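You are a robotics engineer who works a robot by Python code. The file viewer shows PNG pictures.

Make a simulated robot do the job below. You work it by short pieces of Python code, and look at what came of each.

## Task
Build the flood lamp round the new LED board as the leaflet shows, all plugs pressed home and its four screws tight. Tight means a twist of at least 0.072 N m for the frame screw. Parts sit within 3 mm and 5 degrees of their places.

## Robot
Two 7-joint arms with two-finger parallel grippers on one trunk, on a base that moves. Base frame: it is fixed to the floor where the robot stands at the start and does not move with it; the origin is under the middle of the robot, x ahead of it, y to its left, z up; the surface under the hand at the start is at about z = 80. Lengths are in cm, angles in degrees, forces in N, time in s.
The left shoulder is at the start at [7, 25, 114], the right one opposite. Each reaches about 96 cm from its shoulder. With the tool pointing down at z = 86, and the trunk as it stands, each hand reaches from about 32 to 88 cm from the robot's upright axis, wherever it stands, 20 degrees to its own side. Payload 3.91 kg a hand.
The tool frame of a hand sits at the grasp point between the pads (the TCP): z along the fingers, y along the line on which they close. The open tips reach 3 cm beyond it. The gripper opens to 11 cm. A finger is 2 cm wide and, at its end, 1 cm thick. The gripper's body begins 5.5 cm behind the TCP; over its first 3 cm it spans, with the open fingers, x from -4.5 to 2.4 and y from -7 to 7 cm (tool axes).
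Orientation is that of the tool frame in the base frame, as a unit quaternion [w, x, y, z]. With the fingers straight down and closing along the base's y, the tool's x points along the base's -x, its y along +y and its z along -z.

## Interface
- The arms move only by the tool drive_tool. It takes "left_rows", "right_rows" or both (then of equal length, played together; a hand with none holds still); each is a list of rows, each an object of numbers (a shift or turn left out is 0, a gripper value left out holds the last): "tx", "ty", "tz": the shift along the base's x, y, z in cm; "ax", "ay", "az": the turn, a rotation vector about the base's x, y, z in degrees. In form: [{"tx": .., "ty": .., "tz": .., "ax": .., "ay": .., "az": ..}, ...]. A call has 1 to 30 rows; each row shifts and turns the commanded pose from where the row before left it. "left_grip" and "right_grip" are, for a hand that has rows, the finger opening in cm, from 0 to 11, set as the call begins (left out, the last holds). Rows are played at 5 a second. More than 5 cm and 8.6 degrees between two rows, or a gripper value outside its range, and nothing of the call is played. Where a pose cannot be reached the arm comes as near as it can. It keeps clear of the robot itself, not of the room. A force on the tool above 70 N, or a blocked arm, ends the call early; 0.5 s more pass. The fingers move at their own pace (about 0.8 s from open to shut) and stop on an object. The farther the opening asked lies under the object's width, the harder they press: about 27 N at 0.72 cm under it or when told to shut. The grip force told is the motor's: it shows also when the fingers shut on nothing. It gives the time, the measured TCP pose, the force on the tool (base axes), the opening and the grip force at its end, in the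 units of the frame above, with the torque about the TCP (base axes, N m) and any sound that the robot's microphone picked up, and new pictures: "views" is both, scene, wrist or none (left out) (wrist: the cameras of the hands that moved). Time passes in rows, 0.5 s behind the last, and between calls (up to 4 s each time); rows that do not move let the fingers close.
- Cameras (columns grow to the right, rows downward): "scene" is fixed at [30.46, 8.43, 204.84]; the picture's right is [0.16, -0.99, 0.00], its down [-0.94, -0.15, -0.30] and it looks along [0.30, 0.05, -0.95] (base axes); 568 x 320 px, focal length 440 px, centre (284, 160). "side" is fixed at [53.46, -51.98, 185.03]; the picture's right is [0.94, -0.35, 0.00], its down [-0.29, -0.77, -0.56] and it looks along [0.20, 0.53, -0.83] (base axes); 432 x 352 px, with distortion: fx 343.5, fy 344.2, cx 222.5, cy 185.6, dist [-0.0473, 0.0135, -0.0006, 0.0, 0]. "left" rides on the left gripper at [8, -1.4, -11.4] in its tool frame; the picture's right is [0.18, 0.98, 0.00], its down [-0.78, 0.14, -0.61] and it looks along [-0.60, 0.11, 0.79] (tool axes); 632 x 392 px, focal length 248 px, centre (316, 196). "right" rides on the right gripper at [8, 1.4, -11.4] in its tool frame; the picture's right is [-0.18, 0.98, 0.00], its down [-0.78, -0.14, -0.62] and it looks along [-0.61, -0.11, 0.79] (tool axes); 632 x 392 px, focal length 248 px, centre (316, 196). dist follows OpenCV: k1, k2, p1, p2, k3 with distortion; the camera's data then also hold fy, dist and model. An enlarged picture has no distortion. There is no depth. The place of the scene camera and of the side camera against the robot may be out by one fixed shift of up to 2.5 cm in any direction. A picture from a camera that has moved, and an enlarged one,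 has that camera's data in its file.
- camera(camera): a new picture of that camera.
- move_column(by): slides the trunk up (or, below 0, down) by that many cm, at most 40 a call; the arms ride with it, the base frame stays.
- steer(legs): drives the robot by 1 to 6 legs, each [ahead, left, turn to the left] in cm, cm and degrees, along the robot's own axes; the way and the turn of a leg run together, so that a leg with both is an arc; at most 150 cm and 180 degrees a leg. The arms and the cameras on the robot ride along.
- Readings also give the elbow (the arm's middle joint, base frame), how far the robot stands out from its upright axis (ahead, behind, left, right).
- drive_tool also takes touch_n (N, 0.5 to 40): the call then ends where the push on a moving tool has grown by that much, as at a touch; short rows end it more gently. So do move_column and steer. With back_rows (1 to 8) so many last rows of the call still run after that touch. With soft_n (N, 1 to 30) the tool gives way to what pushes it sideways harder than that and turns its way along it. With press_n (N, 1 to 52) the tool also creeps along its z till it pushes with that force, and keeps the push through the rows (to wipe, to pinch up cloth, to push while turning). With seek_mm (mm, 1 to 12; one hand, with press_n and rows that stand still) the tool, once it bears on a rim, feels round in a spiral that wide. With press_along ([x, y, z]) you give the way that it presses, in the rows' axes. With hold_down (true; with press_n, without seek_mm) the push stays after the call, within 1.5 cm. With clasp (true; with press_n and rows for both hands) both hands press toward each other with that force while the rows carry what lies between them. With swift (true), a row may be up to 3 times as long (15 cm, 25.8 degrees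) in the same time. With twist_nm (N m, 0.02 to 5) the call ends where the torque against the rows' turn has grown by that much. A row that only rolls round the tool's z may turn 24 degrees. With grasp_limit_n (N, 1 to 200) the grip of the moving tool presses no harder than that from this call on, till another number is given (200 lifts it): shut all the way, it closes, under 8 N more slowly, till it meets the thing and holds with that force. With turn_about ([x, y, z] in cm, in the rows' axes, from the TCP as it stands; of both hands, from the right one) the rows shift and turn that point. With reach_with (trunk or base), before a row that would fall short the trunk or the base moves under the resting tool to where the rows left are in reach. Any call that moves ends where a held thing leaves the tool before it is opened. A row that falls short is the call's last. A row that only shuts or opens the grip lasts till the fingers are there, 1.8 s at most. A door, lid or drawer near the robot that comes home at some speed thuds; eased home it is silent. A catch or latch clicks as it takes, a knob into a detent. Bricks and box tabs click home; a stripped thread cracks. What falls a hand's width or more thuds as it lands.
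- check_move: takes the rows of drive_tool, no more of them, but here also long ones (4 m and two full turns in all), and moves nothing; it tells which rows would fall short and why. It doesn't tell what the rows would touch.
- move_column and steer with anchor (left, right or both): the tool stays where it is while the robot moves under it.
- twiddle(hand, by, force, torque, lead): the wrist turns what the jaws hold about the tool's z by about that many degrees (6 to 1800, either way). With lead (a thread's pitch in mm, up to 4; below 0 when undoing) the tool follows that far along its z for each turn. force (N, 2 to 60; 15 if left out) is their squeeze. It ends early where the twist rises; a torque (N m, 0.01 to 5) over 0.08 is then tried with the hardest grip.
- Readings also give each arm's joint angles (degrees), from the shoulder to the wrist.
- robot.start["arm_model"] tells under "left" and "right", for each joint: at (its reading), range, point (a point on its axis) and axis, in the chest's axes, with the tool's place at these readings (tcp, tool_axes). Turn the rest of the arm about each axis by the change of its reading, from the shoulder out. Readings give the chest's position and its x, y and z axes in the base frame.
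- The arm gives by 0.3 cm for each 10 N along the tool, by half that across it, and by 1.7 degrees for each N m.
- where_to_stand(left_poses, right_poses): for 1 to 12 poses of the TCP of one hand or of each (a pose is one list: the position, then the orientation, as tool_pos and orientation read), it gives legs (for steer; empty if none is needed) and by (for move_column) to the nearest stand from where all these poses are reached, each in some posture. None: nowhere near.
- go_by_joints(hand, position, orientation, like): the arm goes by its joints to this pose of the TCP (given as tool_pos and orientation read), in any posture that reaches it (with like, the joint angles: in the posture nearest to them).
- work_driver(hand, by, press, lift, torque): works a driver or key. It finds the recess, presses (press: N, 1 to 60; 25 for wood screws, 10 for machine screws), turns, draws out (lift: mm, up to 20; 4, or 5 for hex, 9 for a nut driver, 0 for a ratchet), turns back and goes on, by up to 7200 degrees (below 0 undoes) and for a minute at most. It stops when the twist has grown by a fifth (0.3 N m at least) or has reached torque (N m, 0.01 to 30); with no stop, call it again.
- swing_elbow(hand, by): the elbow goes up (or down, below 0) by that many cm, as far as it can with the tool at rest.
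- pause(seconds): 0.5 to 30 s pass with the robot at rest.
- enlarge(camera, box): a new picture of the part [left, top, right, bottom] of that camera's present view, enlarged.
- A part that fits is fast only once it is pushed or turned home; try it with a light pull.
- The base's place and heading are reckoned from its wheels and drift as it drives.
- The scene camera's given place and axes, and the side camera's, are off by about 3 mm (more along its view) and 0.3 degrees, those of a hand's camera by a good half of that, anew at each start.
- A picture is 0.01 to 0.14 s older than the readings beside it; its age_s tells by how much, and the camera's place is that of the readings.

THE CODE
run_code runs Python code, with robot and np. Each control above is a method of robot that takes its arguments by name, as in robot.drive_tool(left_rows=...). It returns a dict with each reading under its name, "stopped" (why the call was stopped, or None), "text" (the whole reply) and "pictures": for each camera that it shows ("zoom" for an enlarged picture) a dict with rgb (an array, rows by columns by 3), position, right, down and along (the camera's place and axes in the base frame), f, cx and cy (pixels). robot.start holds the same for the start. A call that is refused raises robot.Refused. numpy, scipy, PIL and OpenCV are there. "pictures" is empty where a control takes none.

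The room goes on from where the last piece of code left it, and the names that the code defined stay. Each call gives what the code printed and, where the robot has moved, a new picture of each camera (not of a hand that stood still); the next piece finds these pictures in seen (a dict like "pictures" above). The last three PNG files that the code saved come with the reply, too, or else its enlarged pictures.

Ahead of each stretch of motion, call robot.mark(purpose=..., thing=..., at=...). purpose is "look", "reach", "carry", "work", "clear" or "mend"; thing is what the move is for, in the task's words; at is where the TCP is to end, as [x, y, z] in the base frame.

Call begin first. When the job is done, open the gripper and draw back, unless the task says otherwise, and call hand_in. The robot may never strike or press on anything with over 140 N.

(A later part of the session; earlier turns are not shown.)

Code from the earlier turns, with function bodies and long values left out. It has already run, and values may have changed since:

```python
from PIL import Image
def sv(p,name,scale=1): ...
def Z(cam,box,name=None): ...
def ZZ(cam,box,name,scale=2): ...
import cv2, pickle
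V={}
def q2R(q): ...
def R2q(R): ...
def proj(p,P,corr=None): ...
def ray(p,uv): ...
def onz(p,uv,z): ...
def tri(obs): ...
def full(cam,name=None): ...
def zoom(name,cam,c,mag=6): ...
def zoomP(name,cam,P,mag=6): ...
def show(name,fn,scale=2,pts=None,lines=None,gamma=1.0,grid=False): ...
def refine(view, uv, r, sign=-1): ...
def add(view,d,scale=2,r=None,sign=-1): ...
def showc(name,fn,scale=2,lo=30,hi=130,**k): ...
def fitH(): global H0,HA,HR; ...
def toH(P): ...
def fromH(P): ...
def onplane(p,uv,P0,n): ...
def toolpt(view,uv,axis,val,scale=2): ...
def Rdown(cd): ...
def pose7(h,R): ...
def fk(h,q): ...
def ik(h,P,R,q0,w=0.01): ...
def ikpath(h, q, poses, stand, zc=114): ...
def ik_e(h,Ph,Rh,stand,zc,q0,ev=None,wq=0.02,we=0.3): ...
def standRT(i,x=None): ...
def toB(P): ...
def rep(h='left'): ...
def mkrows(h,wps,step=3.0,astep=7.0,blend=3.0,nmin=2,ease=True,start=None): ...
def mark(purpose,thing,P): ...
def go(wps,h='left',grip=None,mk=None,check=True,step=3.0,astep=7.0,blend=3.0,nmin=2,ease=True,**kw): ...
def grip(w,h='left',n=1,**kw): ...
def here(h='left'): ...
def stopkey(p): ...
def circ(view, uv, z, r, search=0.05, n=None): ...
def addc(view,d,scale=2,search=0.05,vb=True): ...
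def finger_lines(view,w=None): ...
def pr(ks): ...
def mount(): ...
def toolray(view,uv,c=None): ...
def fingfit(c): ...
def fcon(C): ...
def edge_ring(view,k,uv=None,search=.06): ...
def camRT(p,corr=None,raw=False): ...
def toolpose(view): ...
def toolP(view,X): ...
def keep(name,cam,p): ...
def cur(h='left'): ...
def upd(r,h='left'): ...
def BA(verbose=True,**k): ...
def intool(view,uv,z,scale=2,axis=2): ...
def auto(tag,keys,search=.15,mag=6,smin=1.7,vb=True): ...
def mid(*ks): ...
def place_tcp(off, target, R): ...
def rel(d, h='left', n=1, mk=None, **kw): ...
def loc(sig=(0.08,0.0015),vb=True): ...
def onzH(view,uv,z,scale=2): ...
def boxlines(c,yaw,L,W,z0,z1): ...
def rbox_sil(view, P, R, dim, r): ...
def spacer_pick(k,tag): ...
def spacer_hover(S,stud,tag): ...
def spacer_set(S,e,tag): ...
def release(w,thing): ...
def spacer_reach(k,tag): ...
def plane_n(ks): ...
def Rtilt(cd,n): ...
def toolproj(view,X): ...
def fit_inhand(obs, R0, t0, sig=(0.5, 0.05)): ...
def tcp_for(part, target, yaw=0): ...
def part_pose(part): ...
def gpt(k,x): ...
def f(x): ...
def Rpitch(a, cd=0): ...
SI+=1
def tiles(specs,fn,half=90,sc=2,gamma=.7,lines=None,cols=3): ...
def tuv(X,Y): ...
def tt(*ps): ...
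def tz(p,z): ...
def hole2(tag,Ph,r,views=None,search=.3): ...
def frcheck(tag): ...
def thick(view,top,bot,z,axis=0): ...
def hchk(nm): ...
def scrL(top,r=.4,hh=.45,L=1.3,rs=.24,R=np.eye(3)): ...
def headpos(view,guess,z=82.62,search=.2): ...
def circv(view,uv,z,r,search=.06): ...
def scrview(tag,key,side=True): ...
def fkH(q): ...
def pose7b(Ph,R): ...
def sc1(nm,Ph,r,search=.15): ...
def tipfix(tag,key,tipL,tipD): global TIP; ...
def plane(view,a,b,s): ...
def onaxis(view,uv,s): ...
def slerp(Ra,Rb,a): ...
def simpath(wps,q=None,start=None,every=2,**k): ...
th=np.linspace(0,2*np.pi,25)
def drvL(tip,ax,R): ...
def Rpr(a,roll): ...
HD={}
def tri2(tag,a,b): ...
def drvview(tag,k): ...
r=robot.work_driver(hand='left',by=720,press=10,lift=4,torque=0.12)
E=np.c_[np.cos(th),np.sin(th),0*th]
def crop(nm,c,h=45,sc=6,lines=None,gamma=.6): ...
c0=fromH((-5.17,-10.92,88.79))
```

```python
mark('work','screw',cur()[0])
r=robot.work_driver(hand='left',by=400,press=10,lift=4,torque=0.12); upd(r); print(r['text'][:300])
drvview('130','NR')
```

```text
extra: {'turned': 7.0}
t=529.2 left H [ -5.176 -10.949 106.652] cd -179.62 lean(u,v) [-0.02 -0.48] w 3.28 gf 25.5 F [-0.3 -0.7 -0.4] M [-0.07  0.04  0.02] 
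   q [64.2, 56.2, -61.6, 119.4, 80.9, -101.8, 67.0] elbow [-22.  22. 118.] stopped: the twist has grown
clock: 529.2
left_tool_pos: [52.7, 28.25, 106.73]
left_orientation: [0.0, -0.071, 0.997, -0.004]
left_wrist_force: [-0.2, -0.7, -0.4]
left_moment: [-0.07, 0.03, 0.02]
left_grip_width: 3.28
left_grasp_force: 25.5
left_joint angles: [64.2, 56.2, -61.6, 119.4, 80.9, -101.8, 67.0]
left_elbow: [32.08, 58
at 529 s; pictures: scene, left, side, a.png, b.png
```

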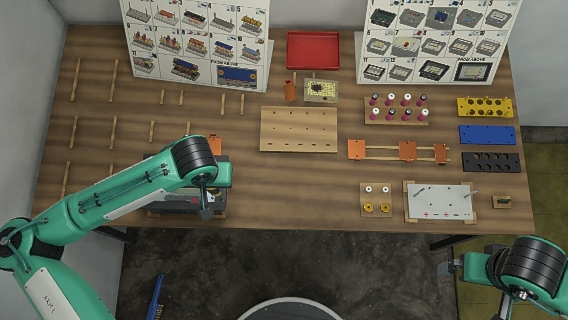

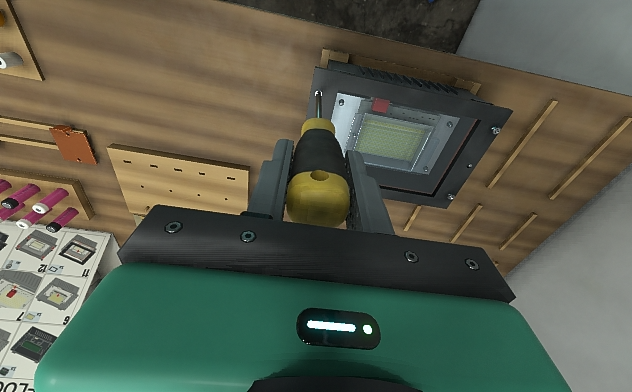

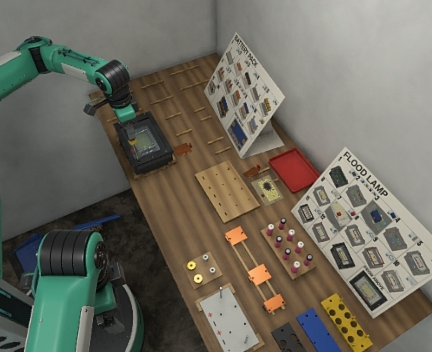

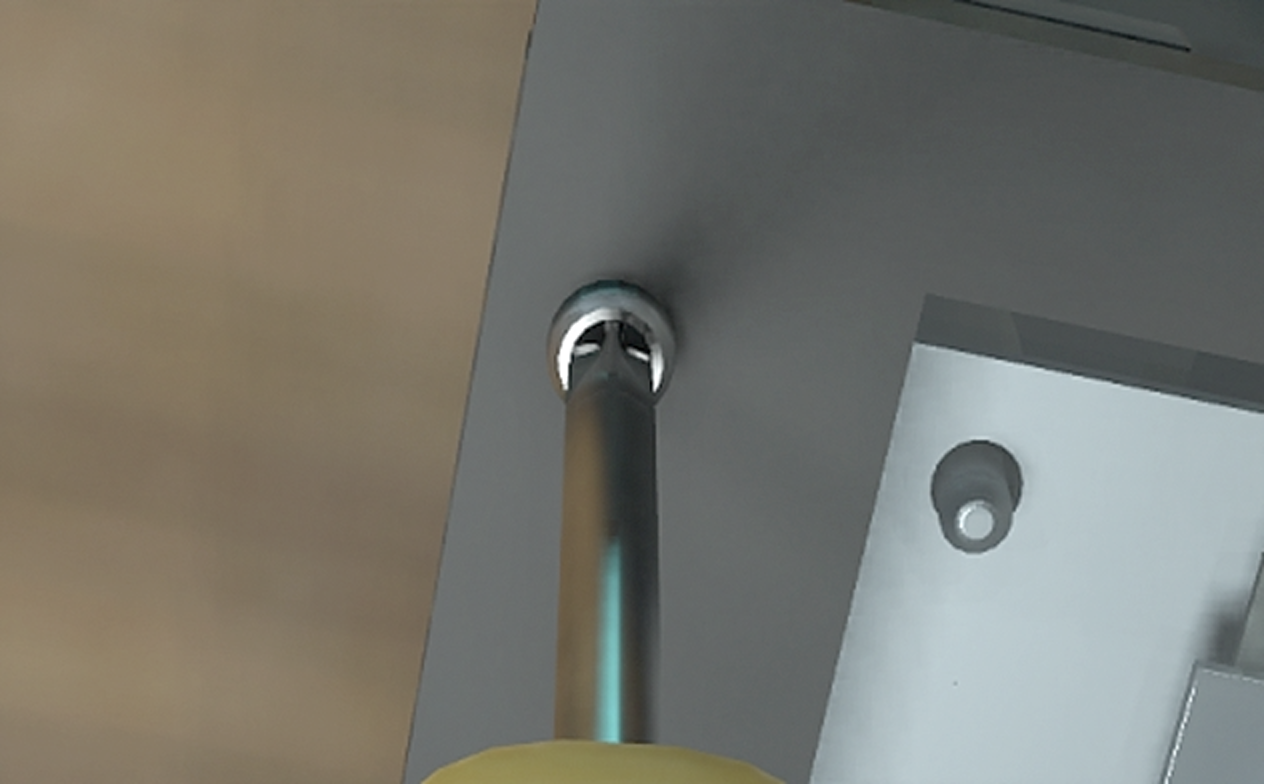

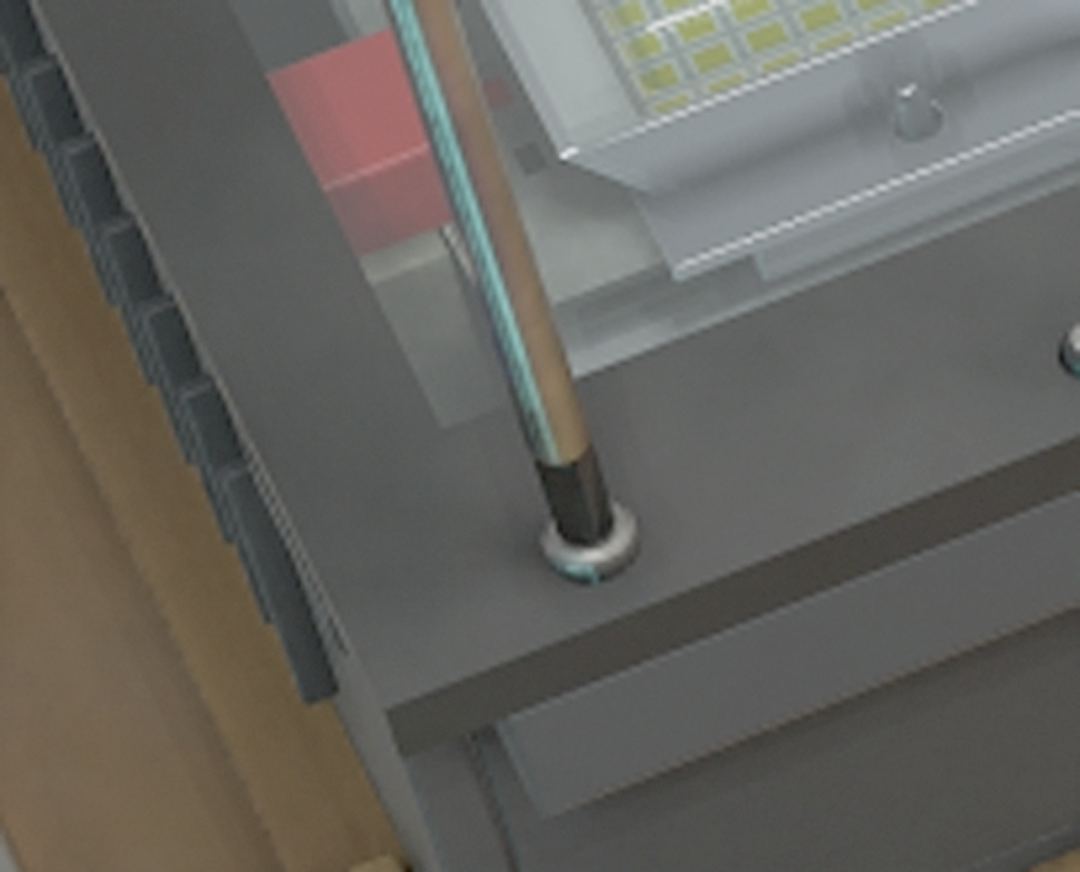

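```python
for uv in [(570,372),(652,374)]: print(intool('L130t',uv,17.5).round(2))
DT=np.array([0.04,0.17,17.75]); R180=Rdown(180)
HD.update(NR=np.array([-5.17,-10.92,89.24]),FL=np.array([5.22,10.88,89.5]),NL=np.array([-5.18,10.89,89.5]),FR=np.array([5.22,-10.92,89.37]))
def overhead(k,h,R=R180): return toH(fromH(HD[k]+[0,0,h])-R@DT)
P=here(); mark('clear','screw',fromH(P+[0,0,2]))
r=go([(P+[0,0,3.0],R180),(overhead('FL',2.4),R180),(overhead('FL',0.65),R180)],mk=('reach','screw'),step=2.2,blend=[1.2,1.0,1])
drvview('131','FL')
```

```text
[-0.03 -0.13 17.5 ]
[ 0.06  0.44 17.5 ]
t=532.6 left H [  5.081  10.72  107.802] cd 179.82 lean(u,v) [ 0.4  -0.01] w 3.28 gf 25.4 F [-0.   0.4 -1.4] M [0.01 0.04 0.01] 
   q [65.0, 69.6, -58.6, 94.5, 81.8, -97.9, 29.6] elbow [-28.  27. 122.] stopped: None
at 533 s; pictures: scene, left, side, a.png, b.png
```

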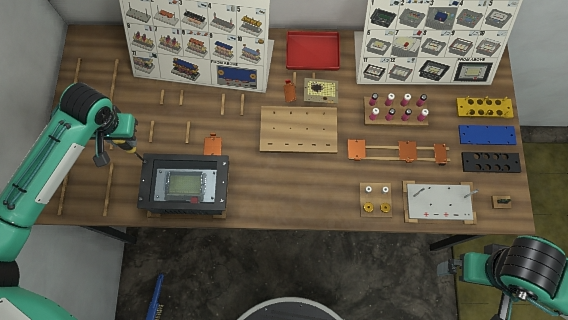

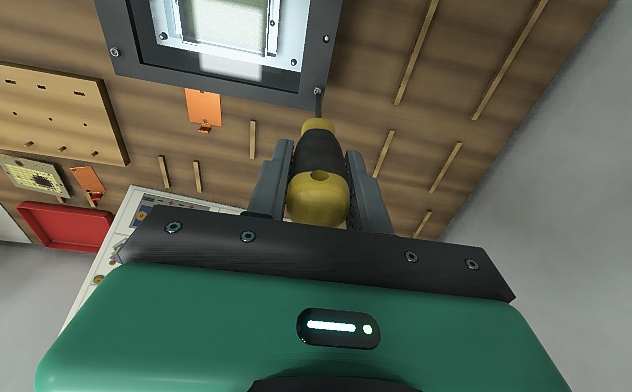

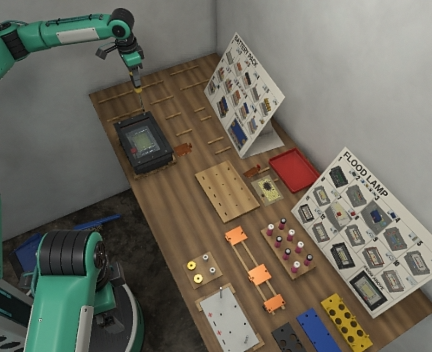

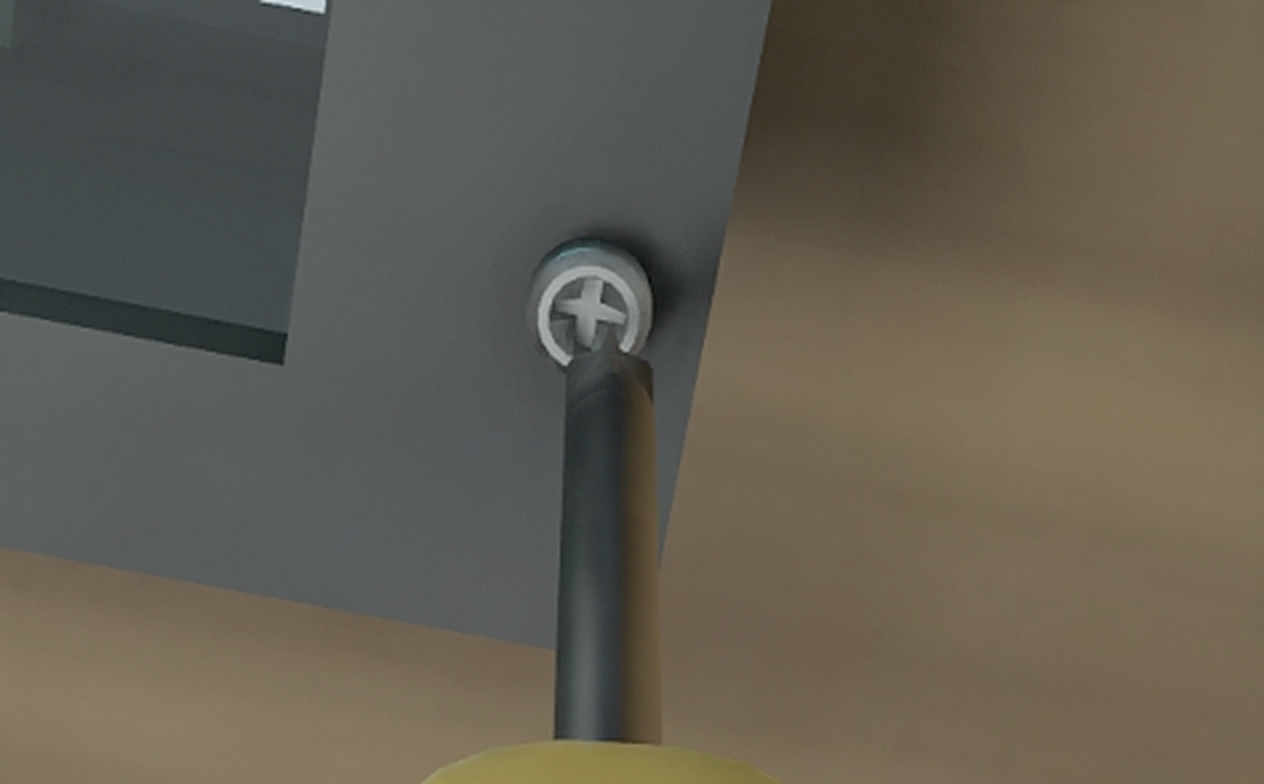

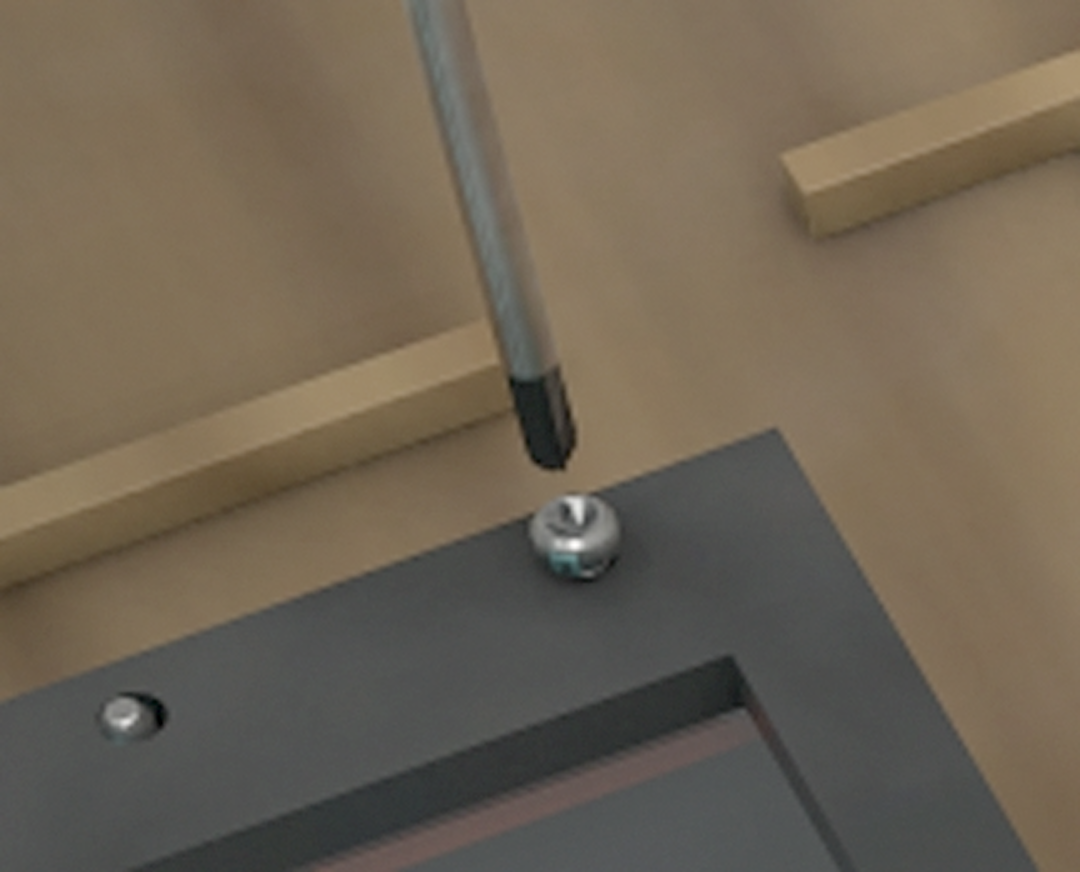

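```python
def tiphead(tag,hL,hD,tL,tD):
    Hh,e=tri2(tag,hL,hD); Tp,e2=tri2(tag,tL,tD); d=toH(Tp)-toH(Hh); print('head',toH(Hh).round(2),e.round(2),'tip tool',(cur()[1].T@(Tp-cur()[0])).round(2),e2.round(2),'tip-head',d.round(2)); return d
d=tiphead('131',(588,318),(573,516),(610,360),(555,465))
if np.linalg.norm(d[:2])>0.1: r=rel([(-d[0]*.8,-d[1]*.8,0.55-d[2])],n=2,mk=('work','screw'))
drvview('132','FL')
```

```text
head [ 5.13 10.69 89.61] [0.08 0.08] tip tool [ 0.05  0.14 17.57] [0.03 0.03] tip-head [0.03 0.17 0.62]
t=533.5 left H [  5.105  10.479 107.749] cd 179.76 lean(u,v) [ 0.42 -0.06] w 3.28 gf 25.9 F [ 0.4  0.5 -0.4] M [ 0.01 -0.01  0.02] 
   q [64.9, 69.5, -58.6, 94.8, 81.7, -97.8, 30.0] elbow [-28.  27. 122.] stopped: None
at 533 s; pictures: scene, side, a.png, b.png
```

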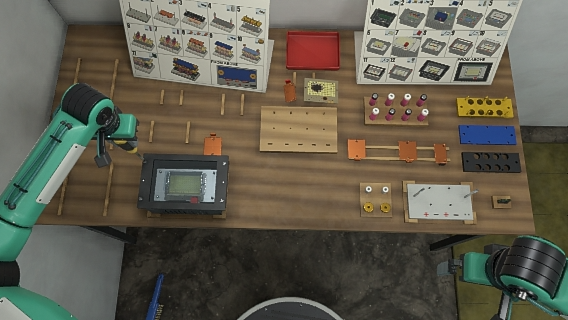

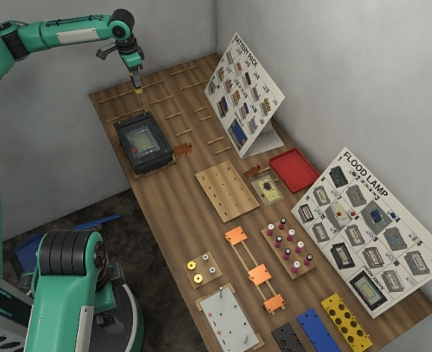

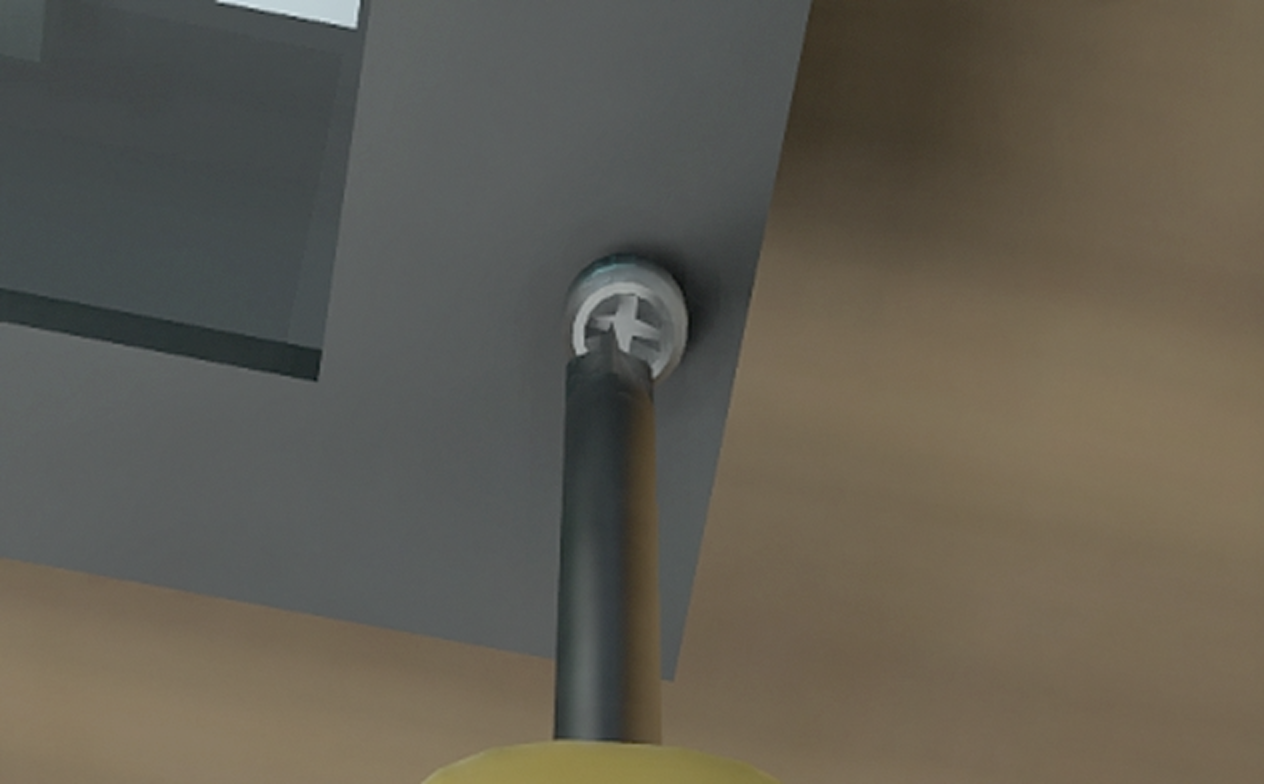

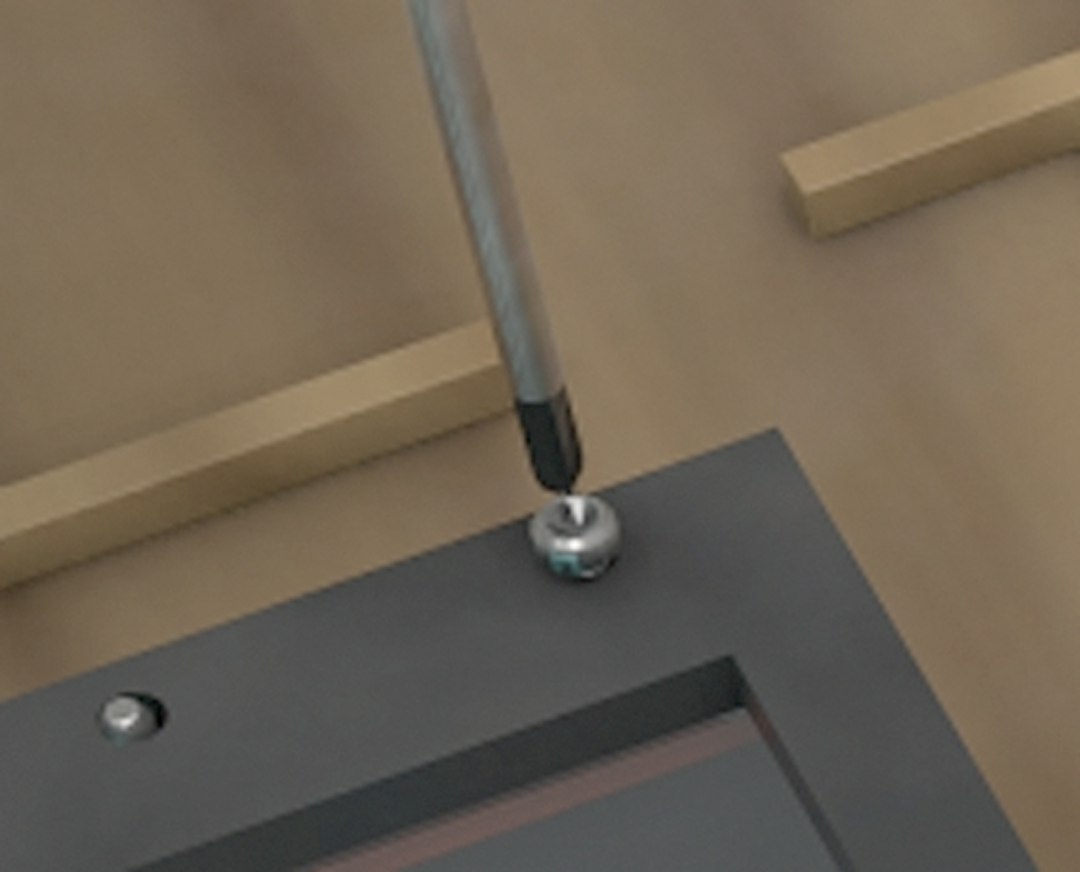

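```python
mark('work','screw',cur()[0]+[0,0,-1.0])
r=robot.work_driver(hand='left',by=1800,press=10,lift=4,torque=0.12); upd(r)
drvview('133','FL')
```

```text
extra: {'turned': 473.0}
t=588.5 left H [  4.923  10.896 107.361] cd 22.40 lean(u,v) [0.05 0.35] w 3.25 gf 25.3 F [ 0.4  0.1 -0.9] M [-0.02 -0.04  0.03] 
   q [57.4, 67.6, -48.9, 94.4, 78.4, -101.1, -128.3] elbow [-28.  27. 120.] stopped: None
at 589 s; pictures: scene, left, side, a.png, b.png
```

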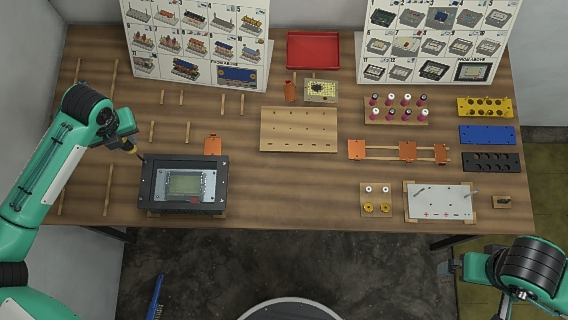

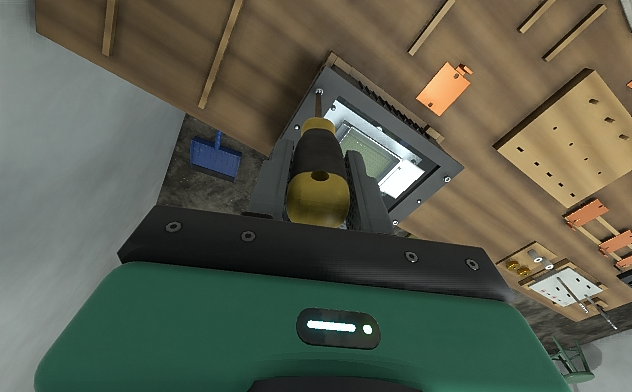

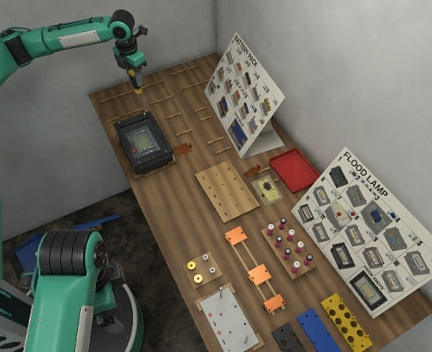

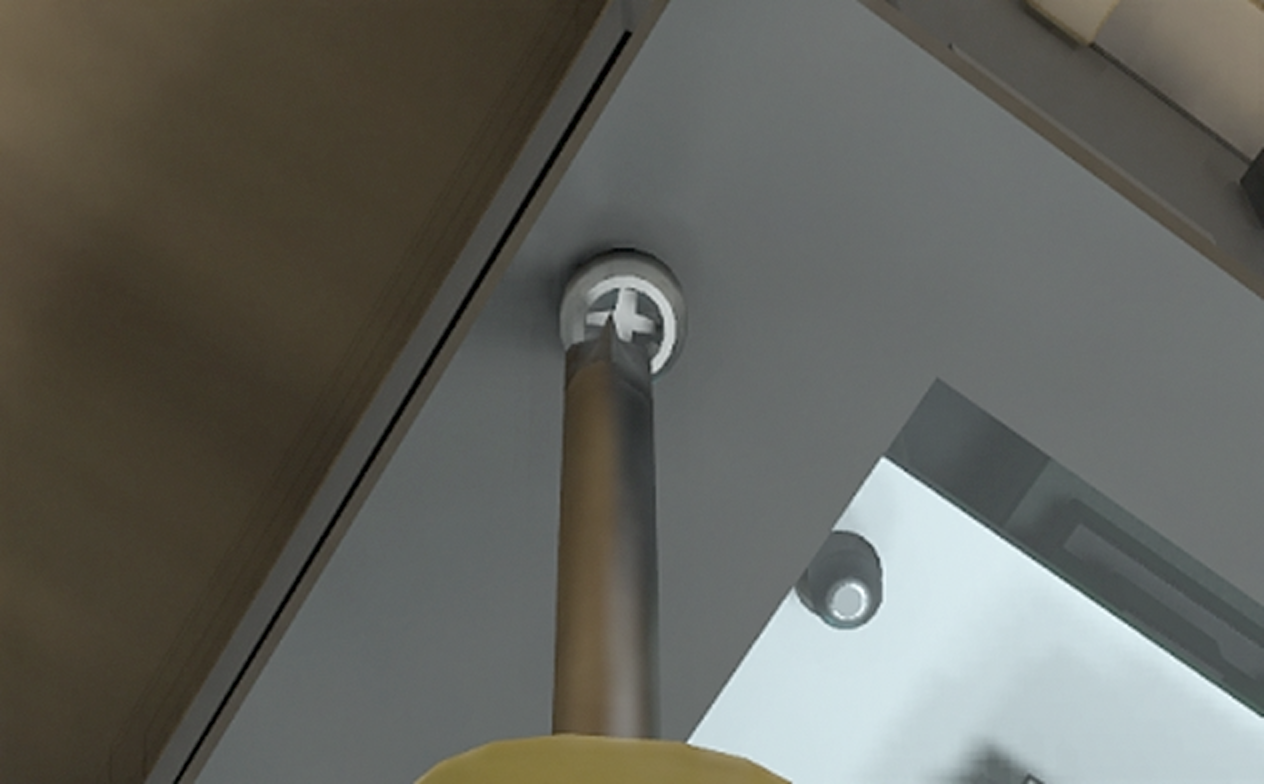

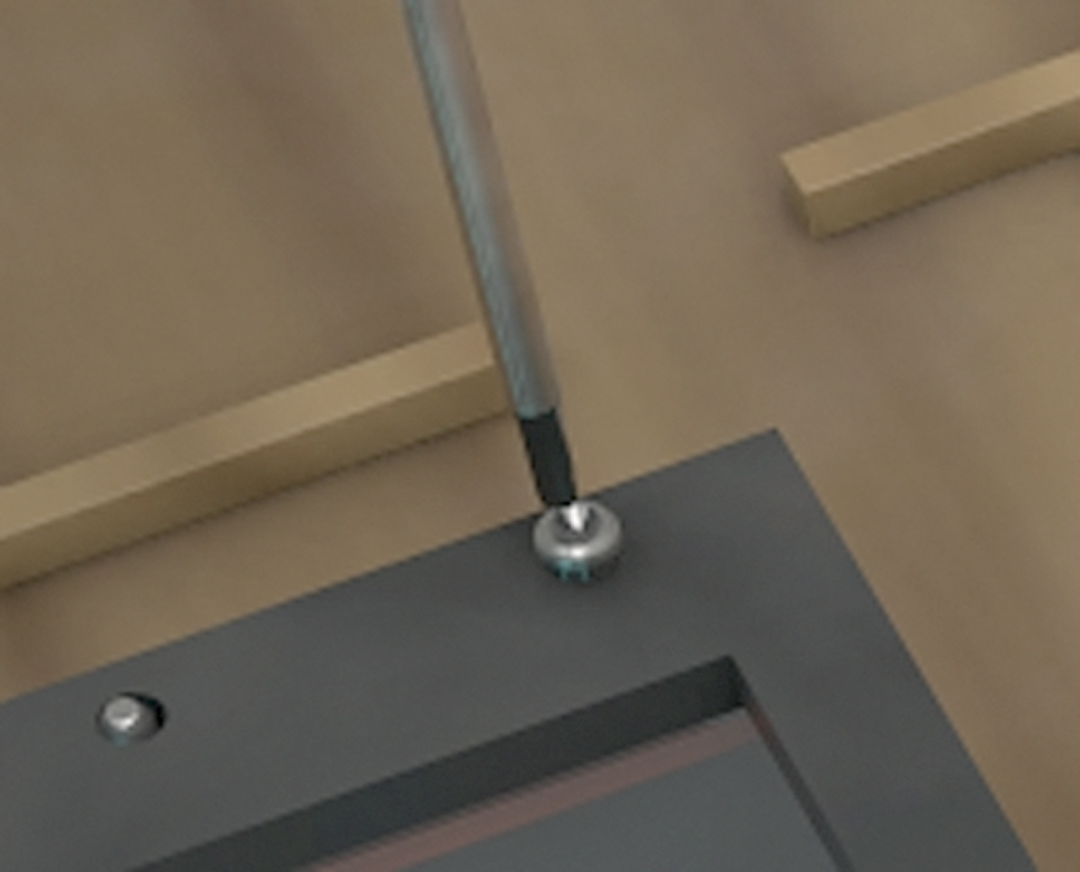

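```python
mark('work','screw',cur()[0]+[0,0,-0.7])
r=robot.work_driver(hand='left',by=1500,press=10,lift=4,torque=0.12); upd(r)
drvview('134','FL')
```

```text
extra: {'turned': 911.0}
t=640.4 left H [  4.951  10.669 107.126] cd 41.90 lean(u,v) [-0.18  0.29] w 3.25 gf 25.3 F [-0.  -0.1 -1.2] M [ 0.03 -0.01  0.03] 
   q [54.9, 66.5, -45.7, 94.2, 77.0, -102.2, -109.1] elbow [-28.  26. 119.] stopped: None
at 640 s; pictures: scene, left, side, a.png, b.png
```

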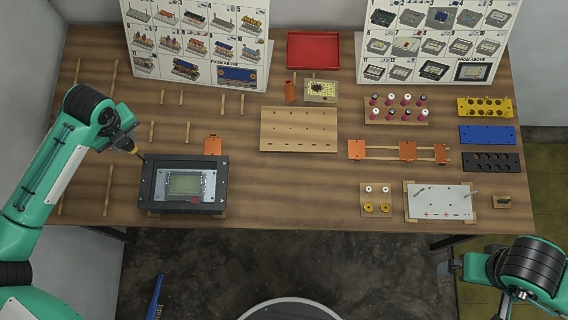

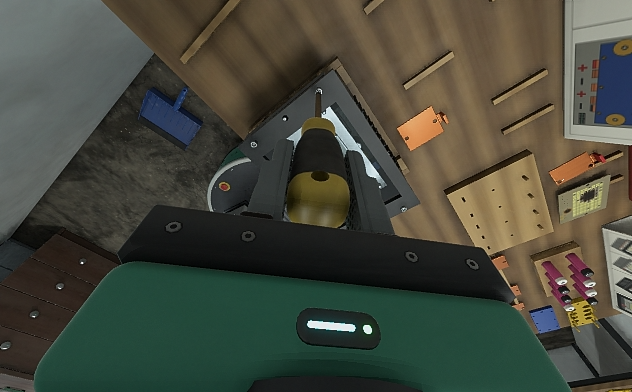

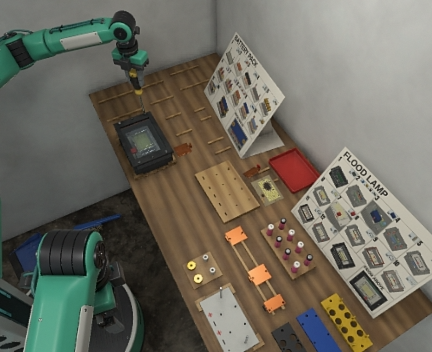

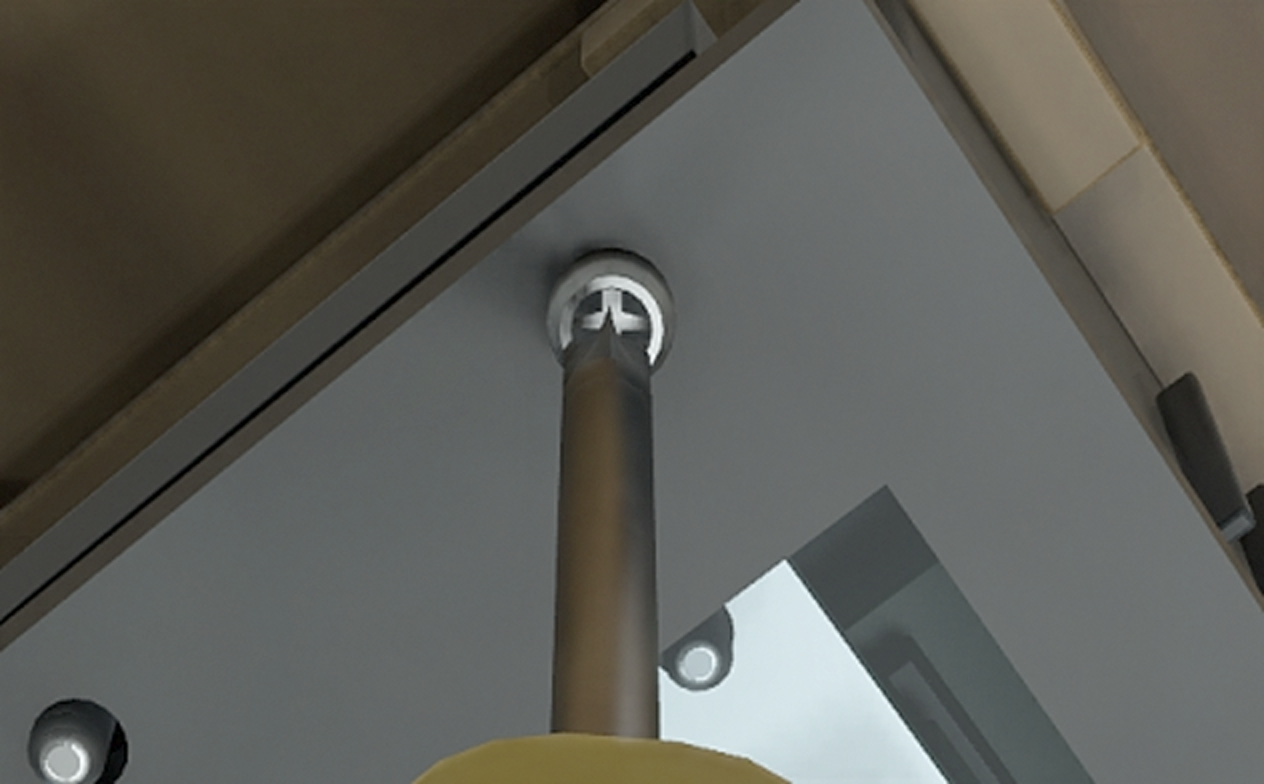

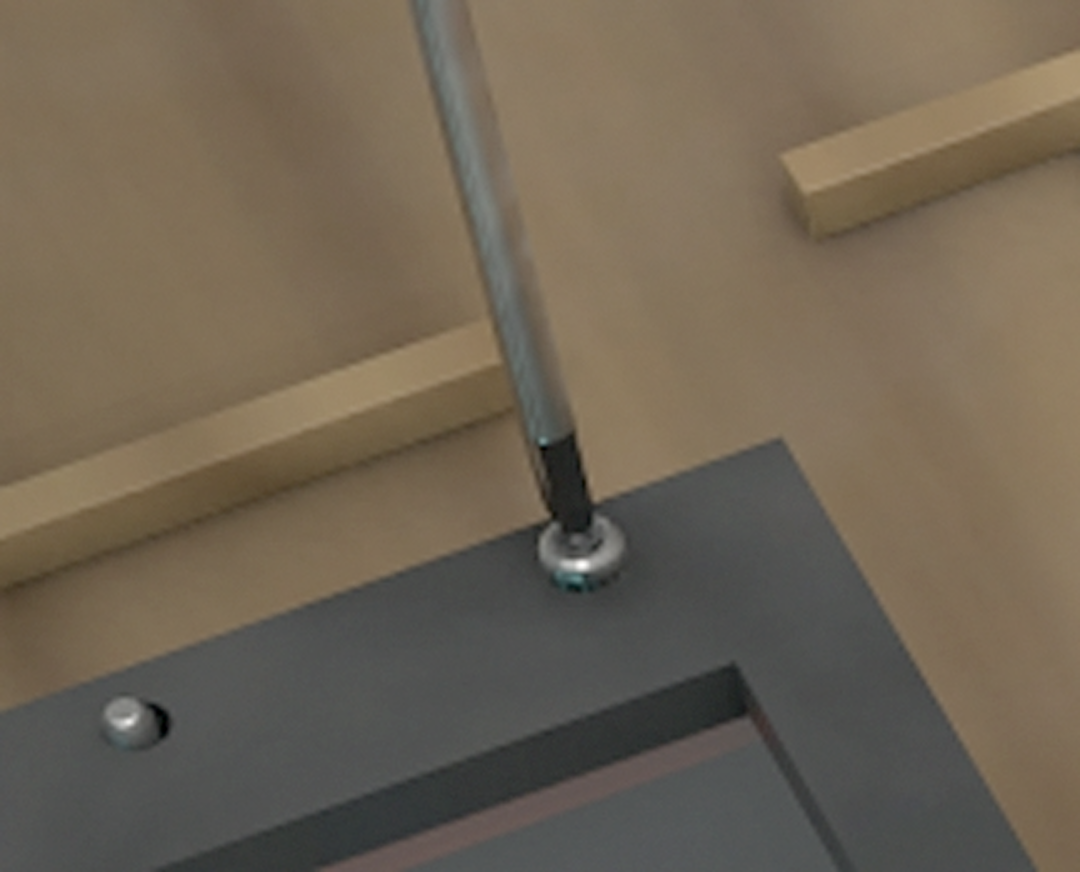

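```python
print('corner FL',onzH('D114s',(748,353),88.79,2.5).round(2),onzH('D131',(777,428),88.79,2.5).round(2),onzH('D134',(780,437),88.79,2.5).round(2))
mark('work','screw',cur()[0]+[0,0,-0.4])
r=robot.work_driver(hand='left',by=720,press=10,lift=4,torque=0.12); upd(r)
drvview('135','FL')
```

```text
corner FL [ 7.8  11.72 88.79] [ 7.82 11.82 88.79] [ 7.8  11.67 88.79]
  extra: {'turned': 7.0}
t=647.1 left H [  5.046  10.811 106.62 ] cd -173.02 lean(u,v) [ 0.84 -0.3 ] w 3.25 gf 25.0 F [-0.5 -0.1  0. ] M [-0.03  0.01  0.01] 
   q [49.7, 65.2, -38.8, 94.7, 74.7, -103.3, 35.1] elbow [-28.  26. 117.] stopped: the twist has grown
at 647 s; pictures: scene, left, side, a.png, b.png
```

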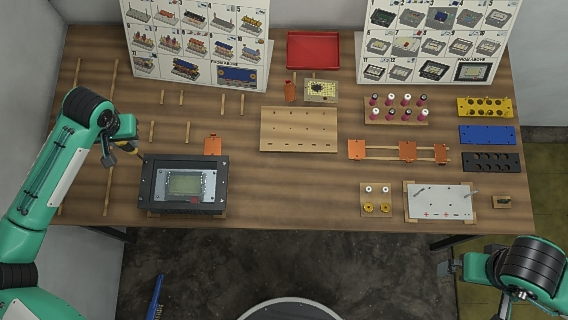

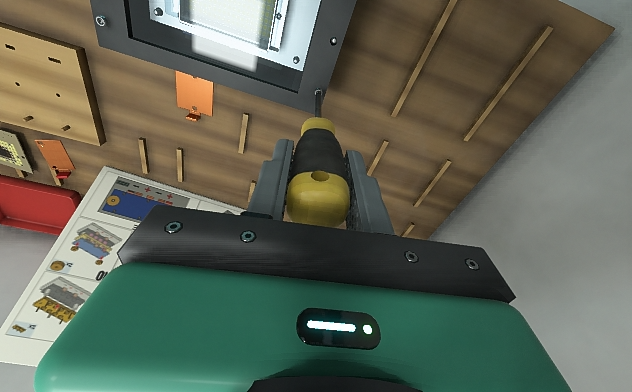

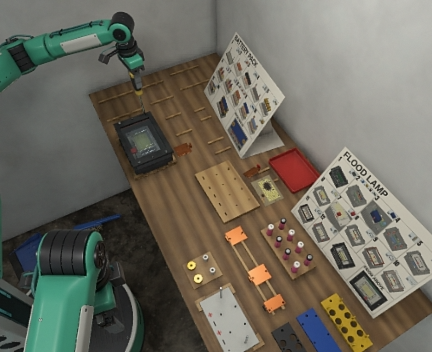

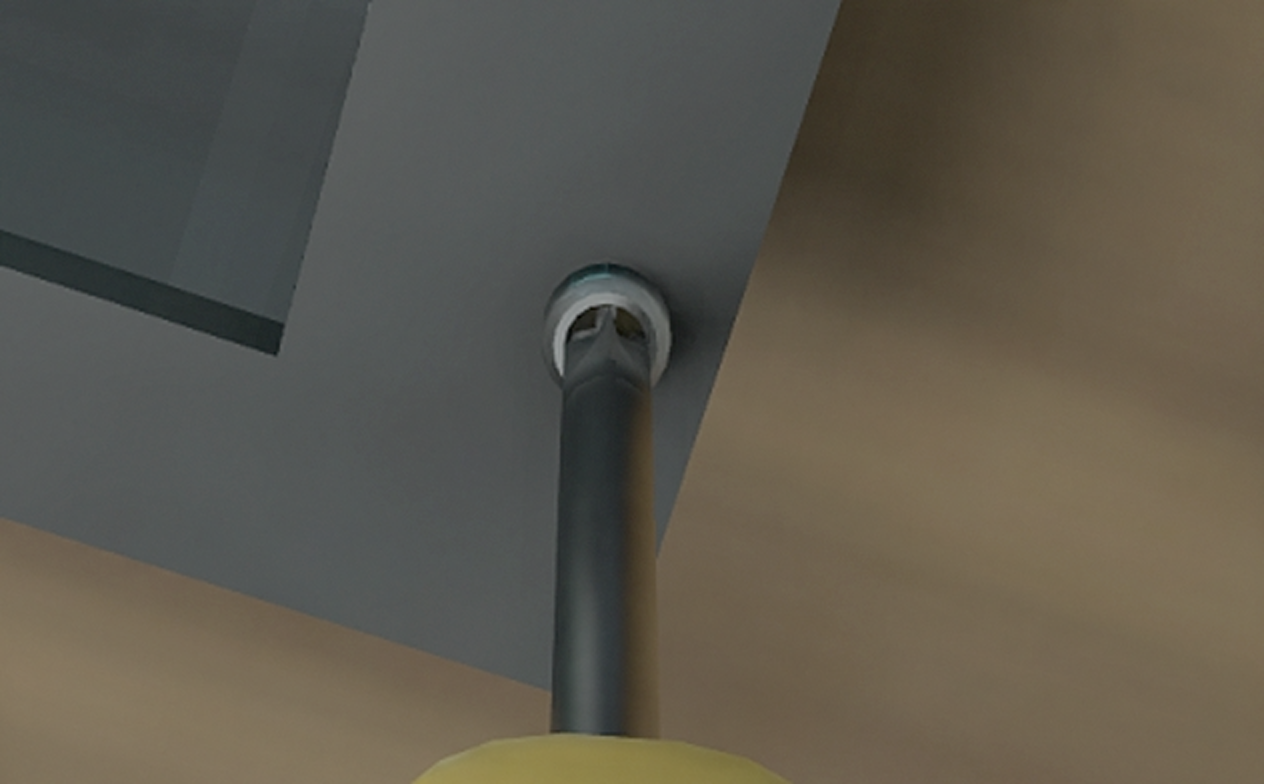

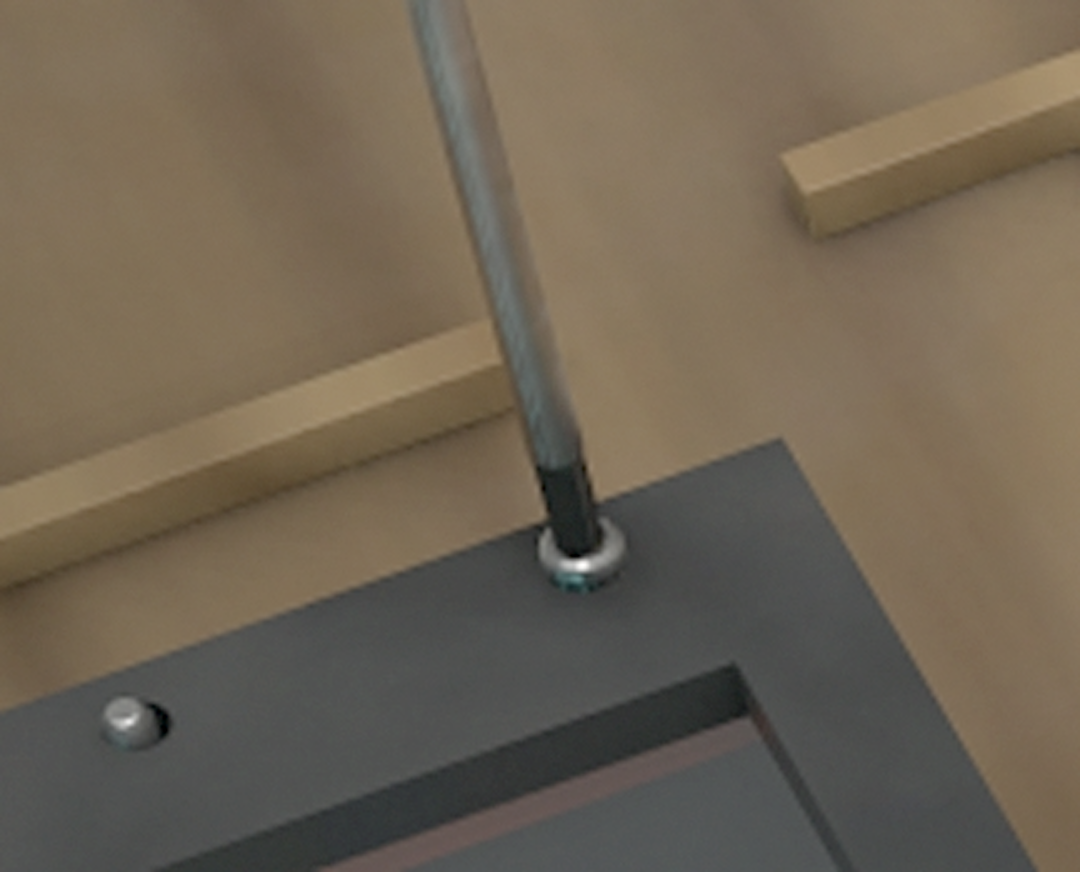

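```python
def snug(deg,n,tw=0.12,press=10):
    P,R=cur(); Rb=standRT(SI)[0]; z=Rb.T@R[:,2]; a=z*deg/n
    rows=[dict(ax=0.,ay=0.,az=0.)]*3+[dict(ax=float(a[0]),ay=float(a[1]),az=float(a[2]))]*n
    mark('work','screw',P)
    r=robot.drive_tool(left_rows=rows,press_n=press,twist_nm=tw,turn_about=[float(x) for x in Rb.T@R@DT]); upd(r); return r
for uv in [(566,352),(650,354)]: print(intool('L135t',uv,17.5).round(2))
DT=np.array([0.17,0.11,17.72])
r=snug(16,26)
drvview('136','FL')
```

```text
[ 0.1  -0.18 17.5 ]
[ 0.19  0.4  17.5 ]
  extra: {'stopped in row 17 (left hand)': 'the torque grew by the amount asked; the commanded pose is now the measured one'}
t=652.6 left H [  4.979  10.744 106.654] cd 179.30 lean(u,v) [ 1.2  -0.04] w 3.25 gf 24.7 F [-0.2  0.1 -0.1] M [-0.04  0.01  0.05] 
   q [49.8, 65.4, -39.2, 95.2, 74.5, -103.0, 27.9] elbow [-28.  26. 117.] stopped: stopped in row 17 (left hand): the torque grew by the amount asked; the commanded pose is now the measured one
at 653 s; pictures: scene, left, side, a.png, b.png
```

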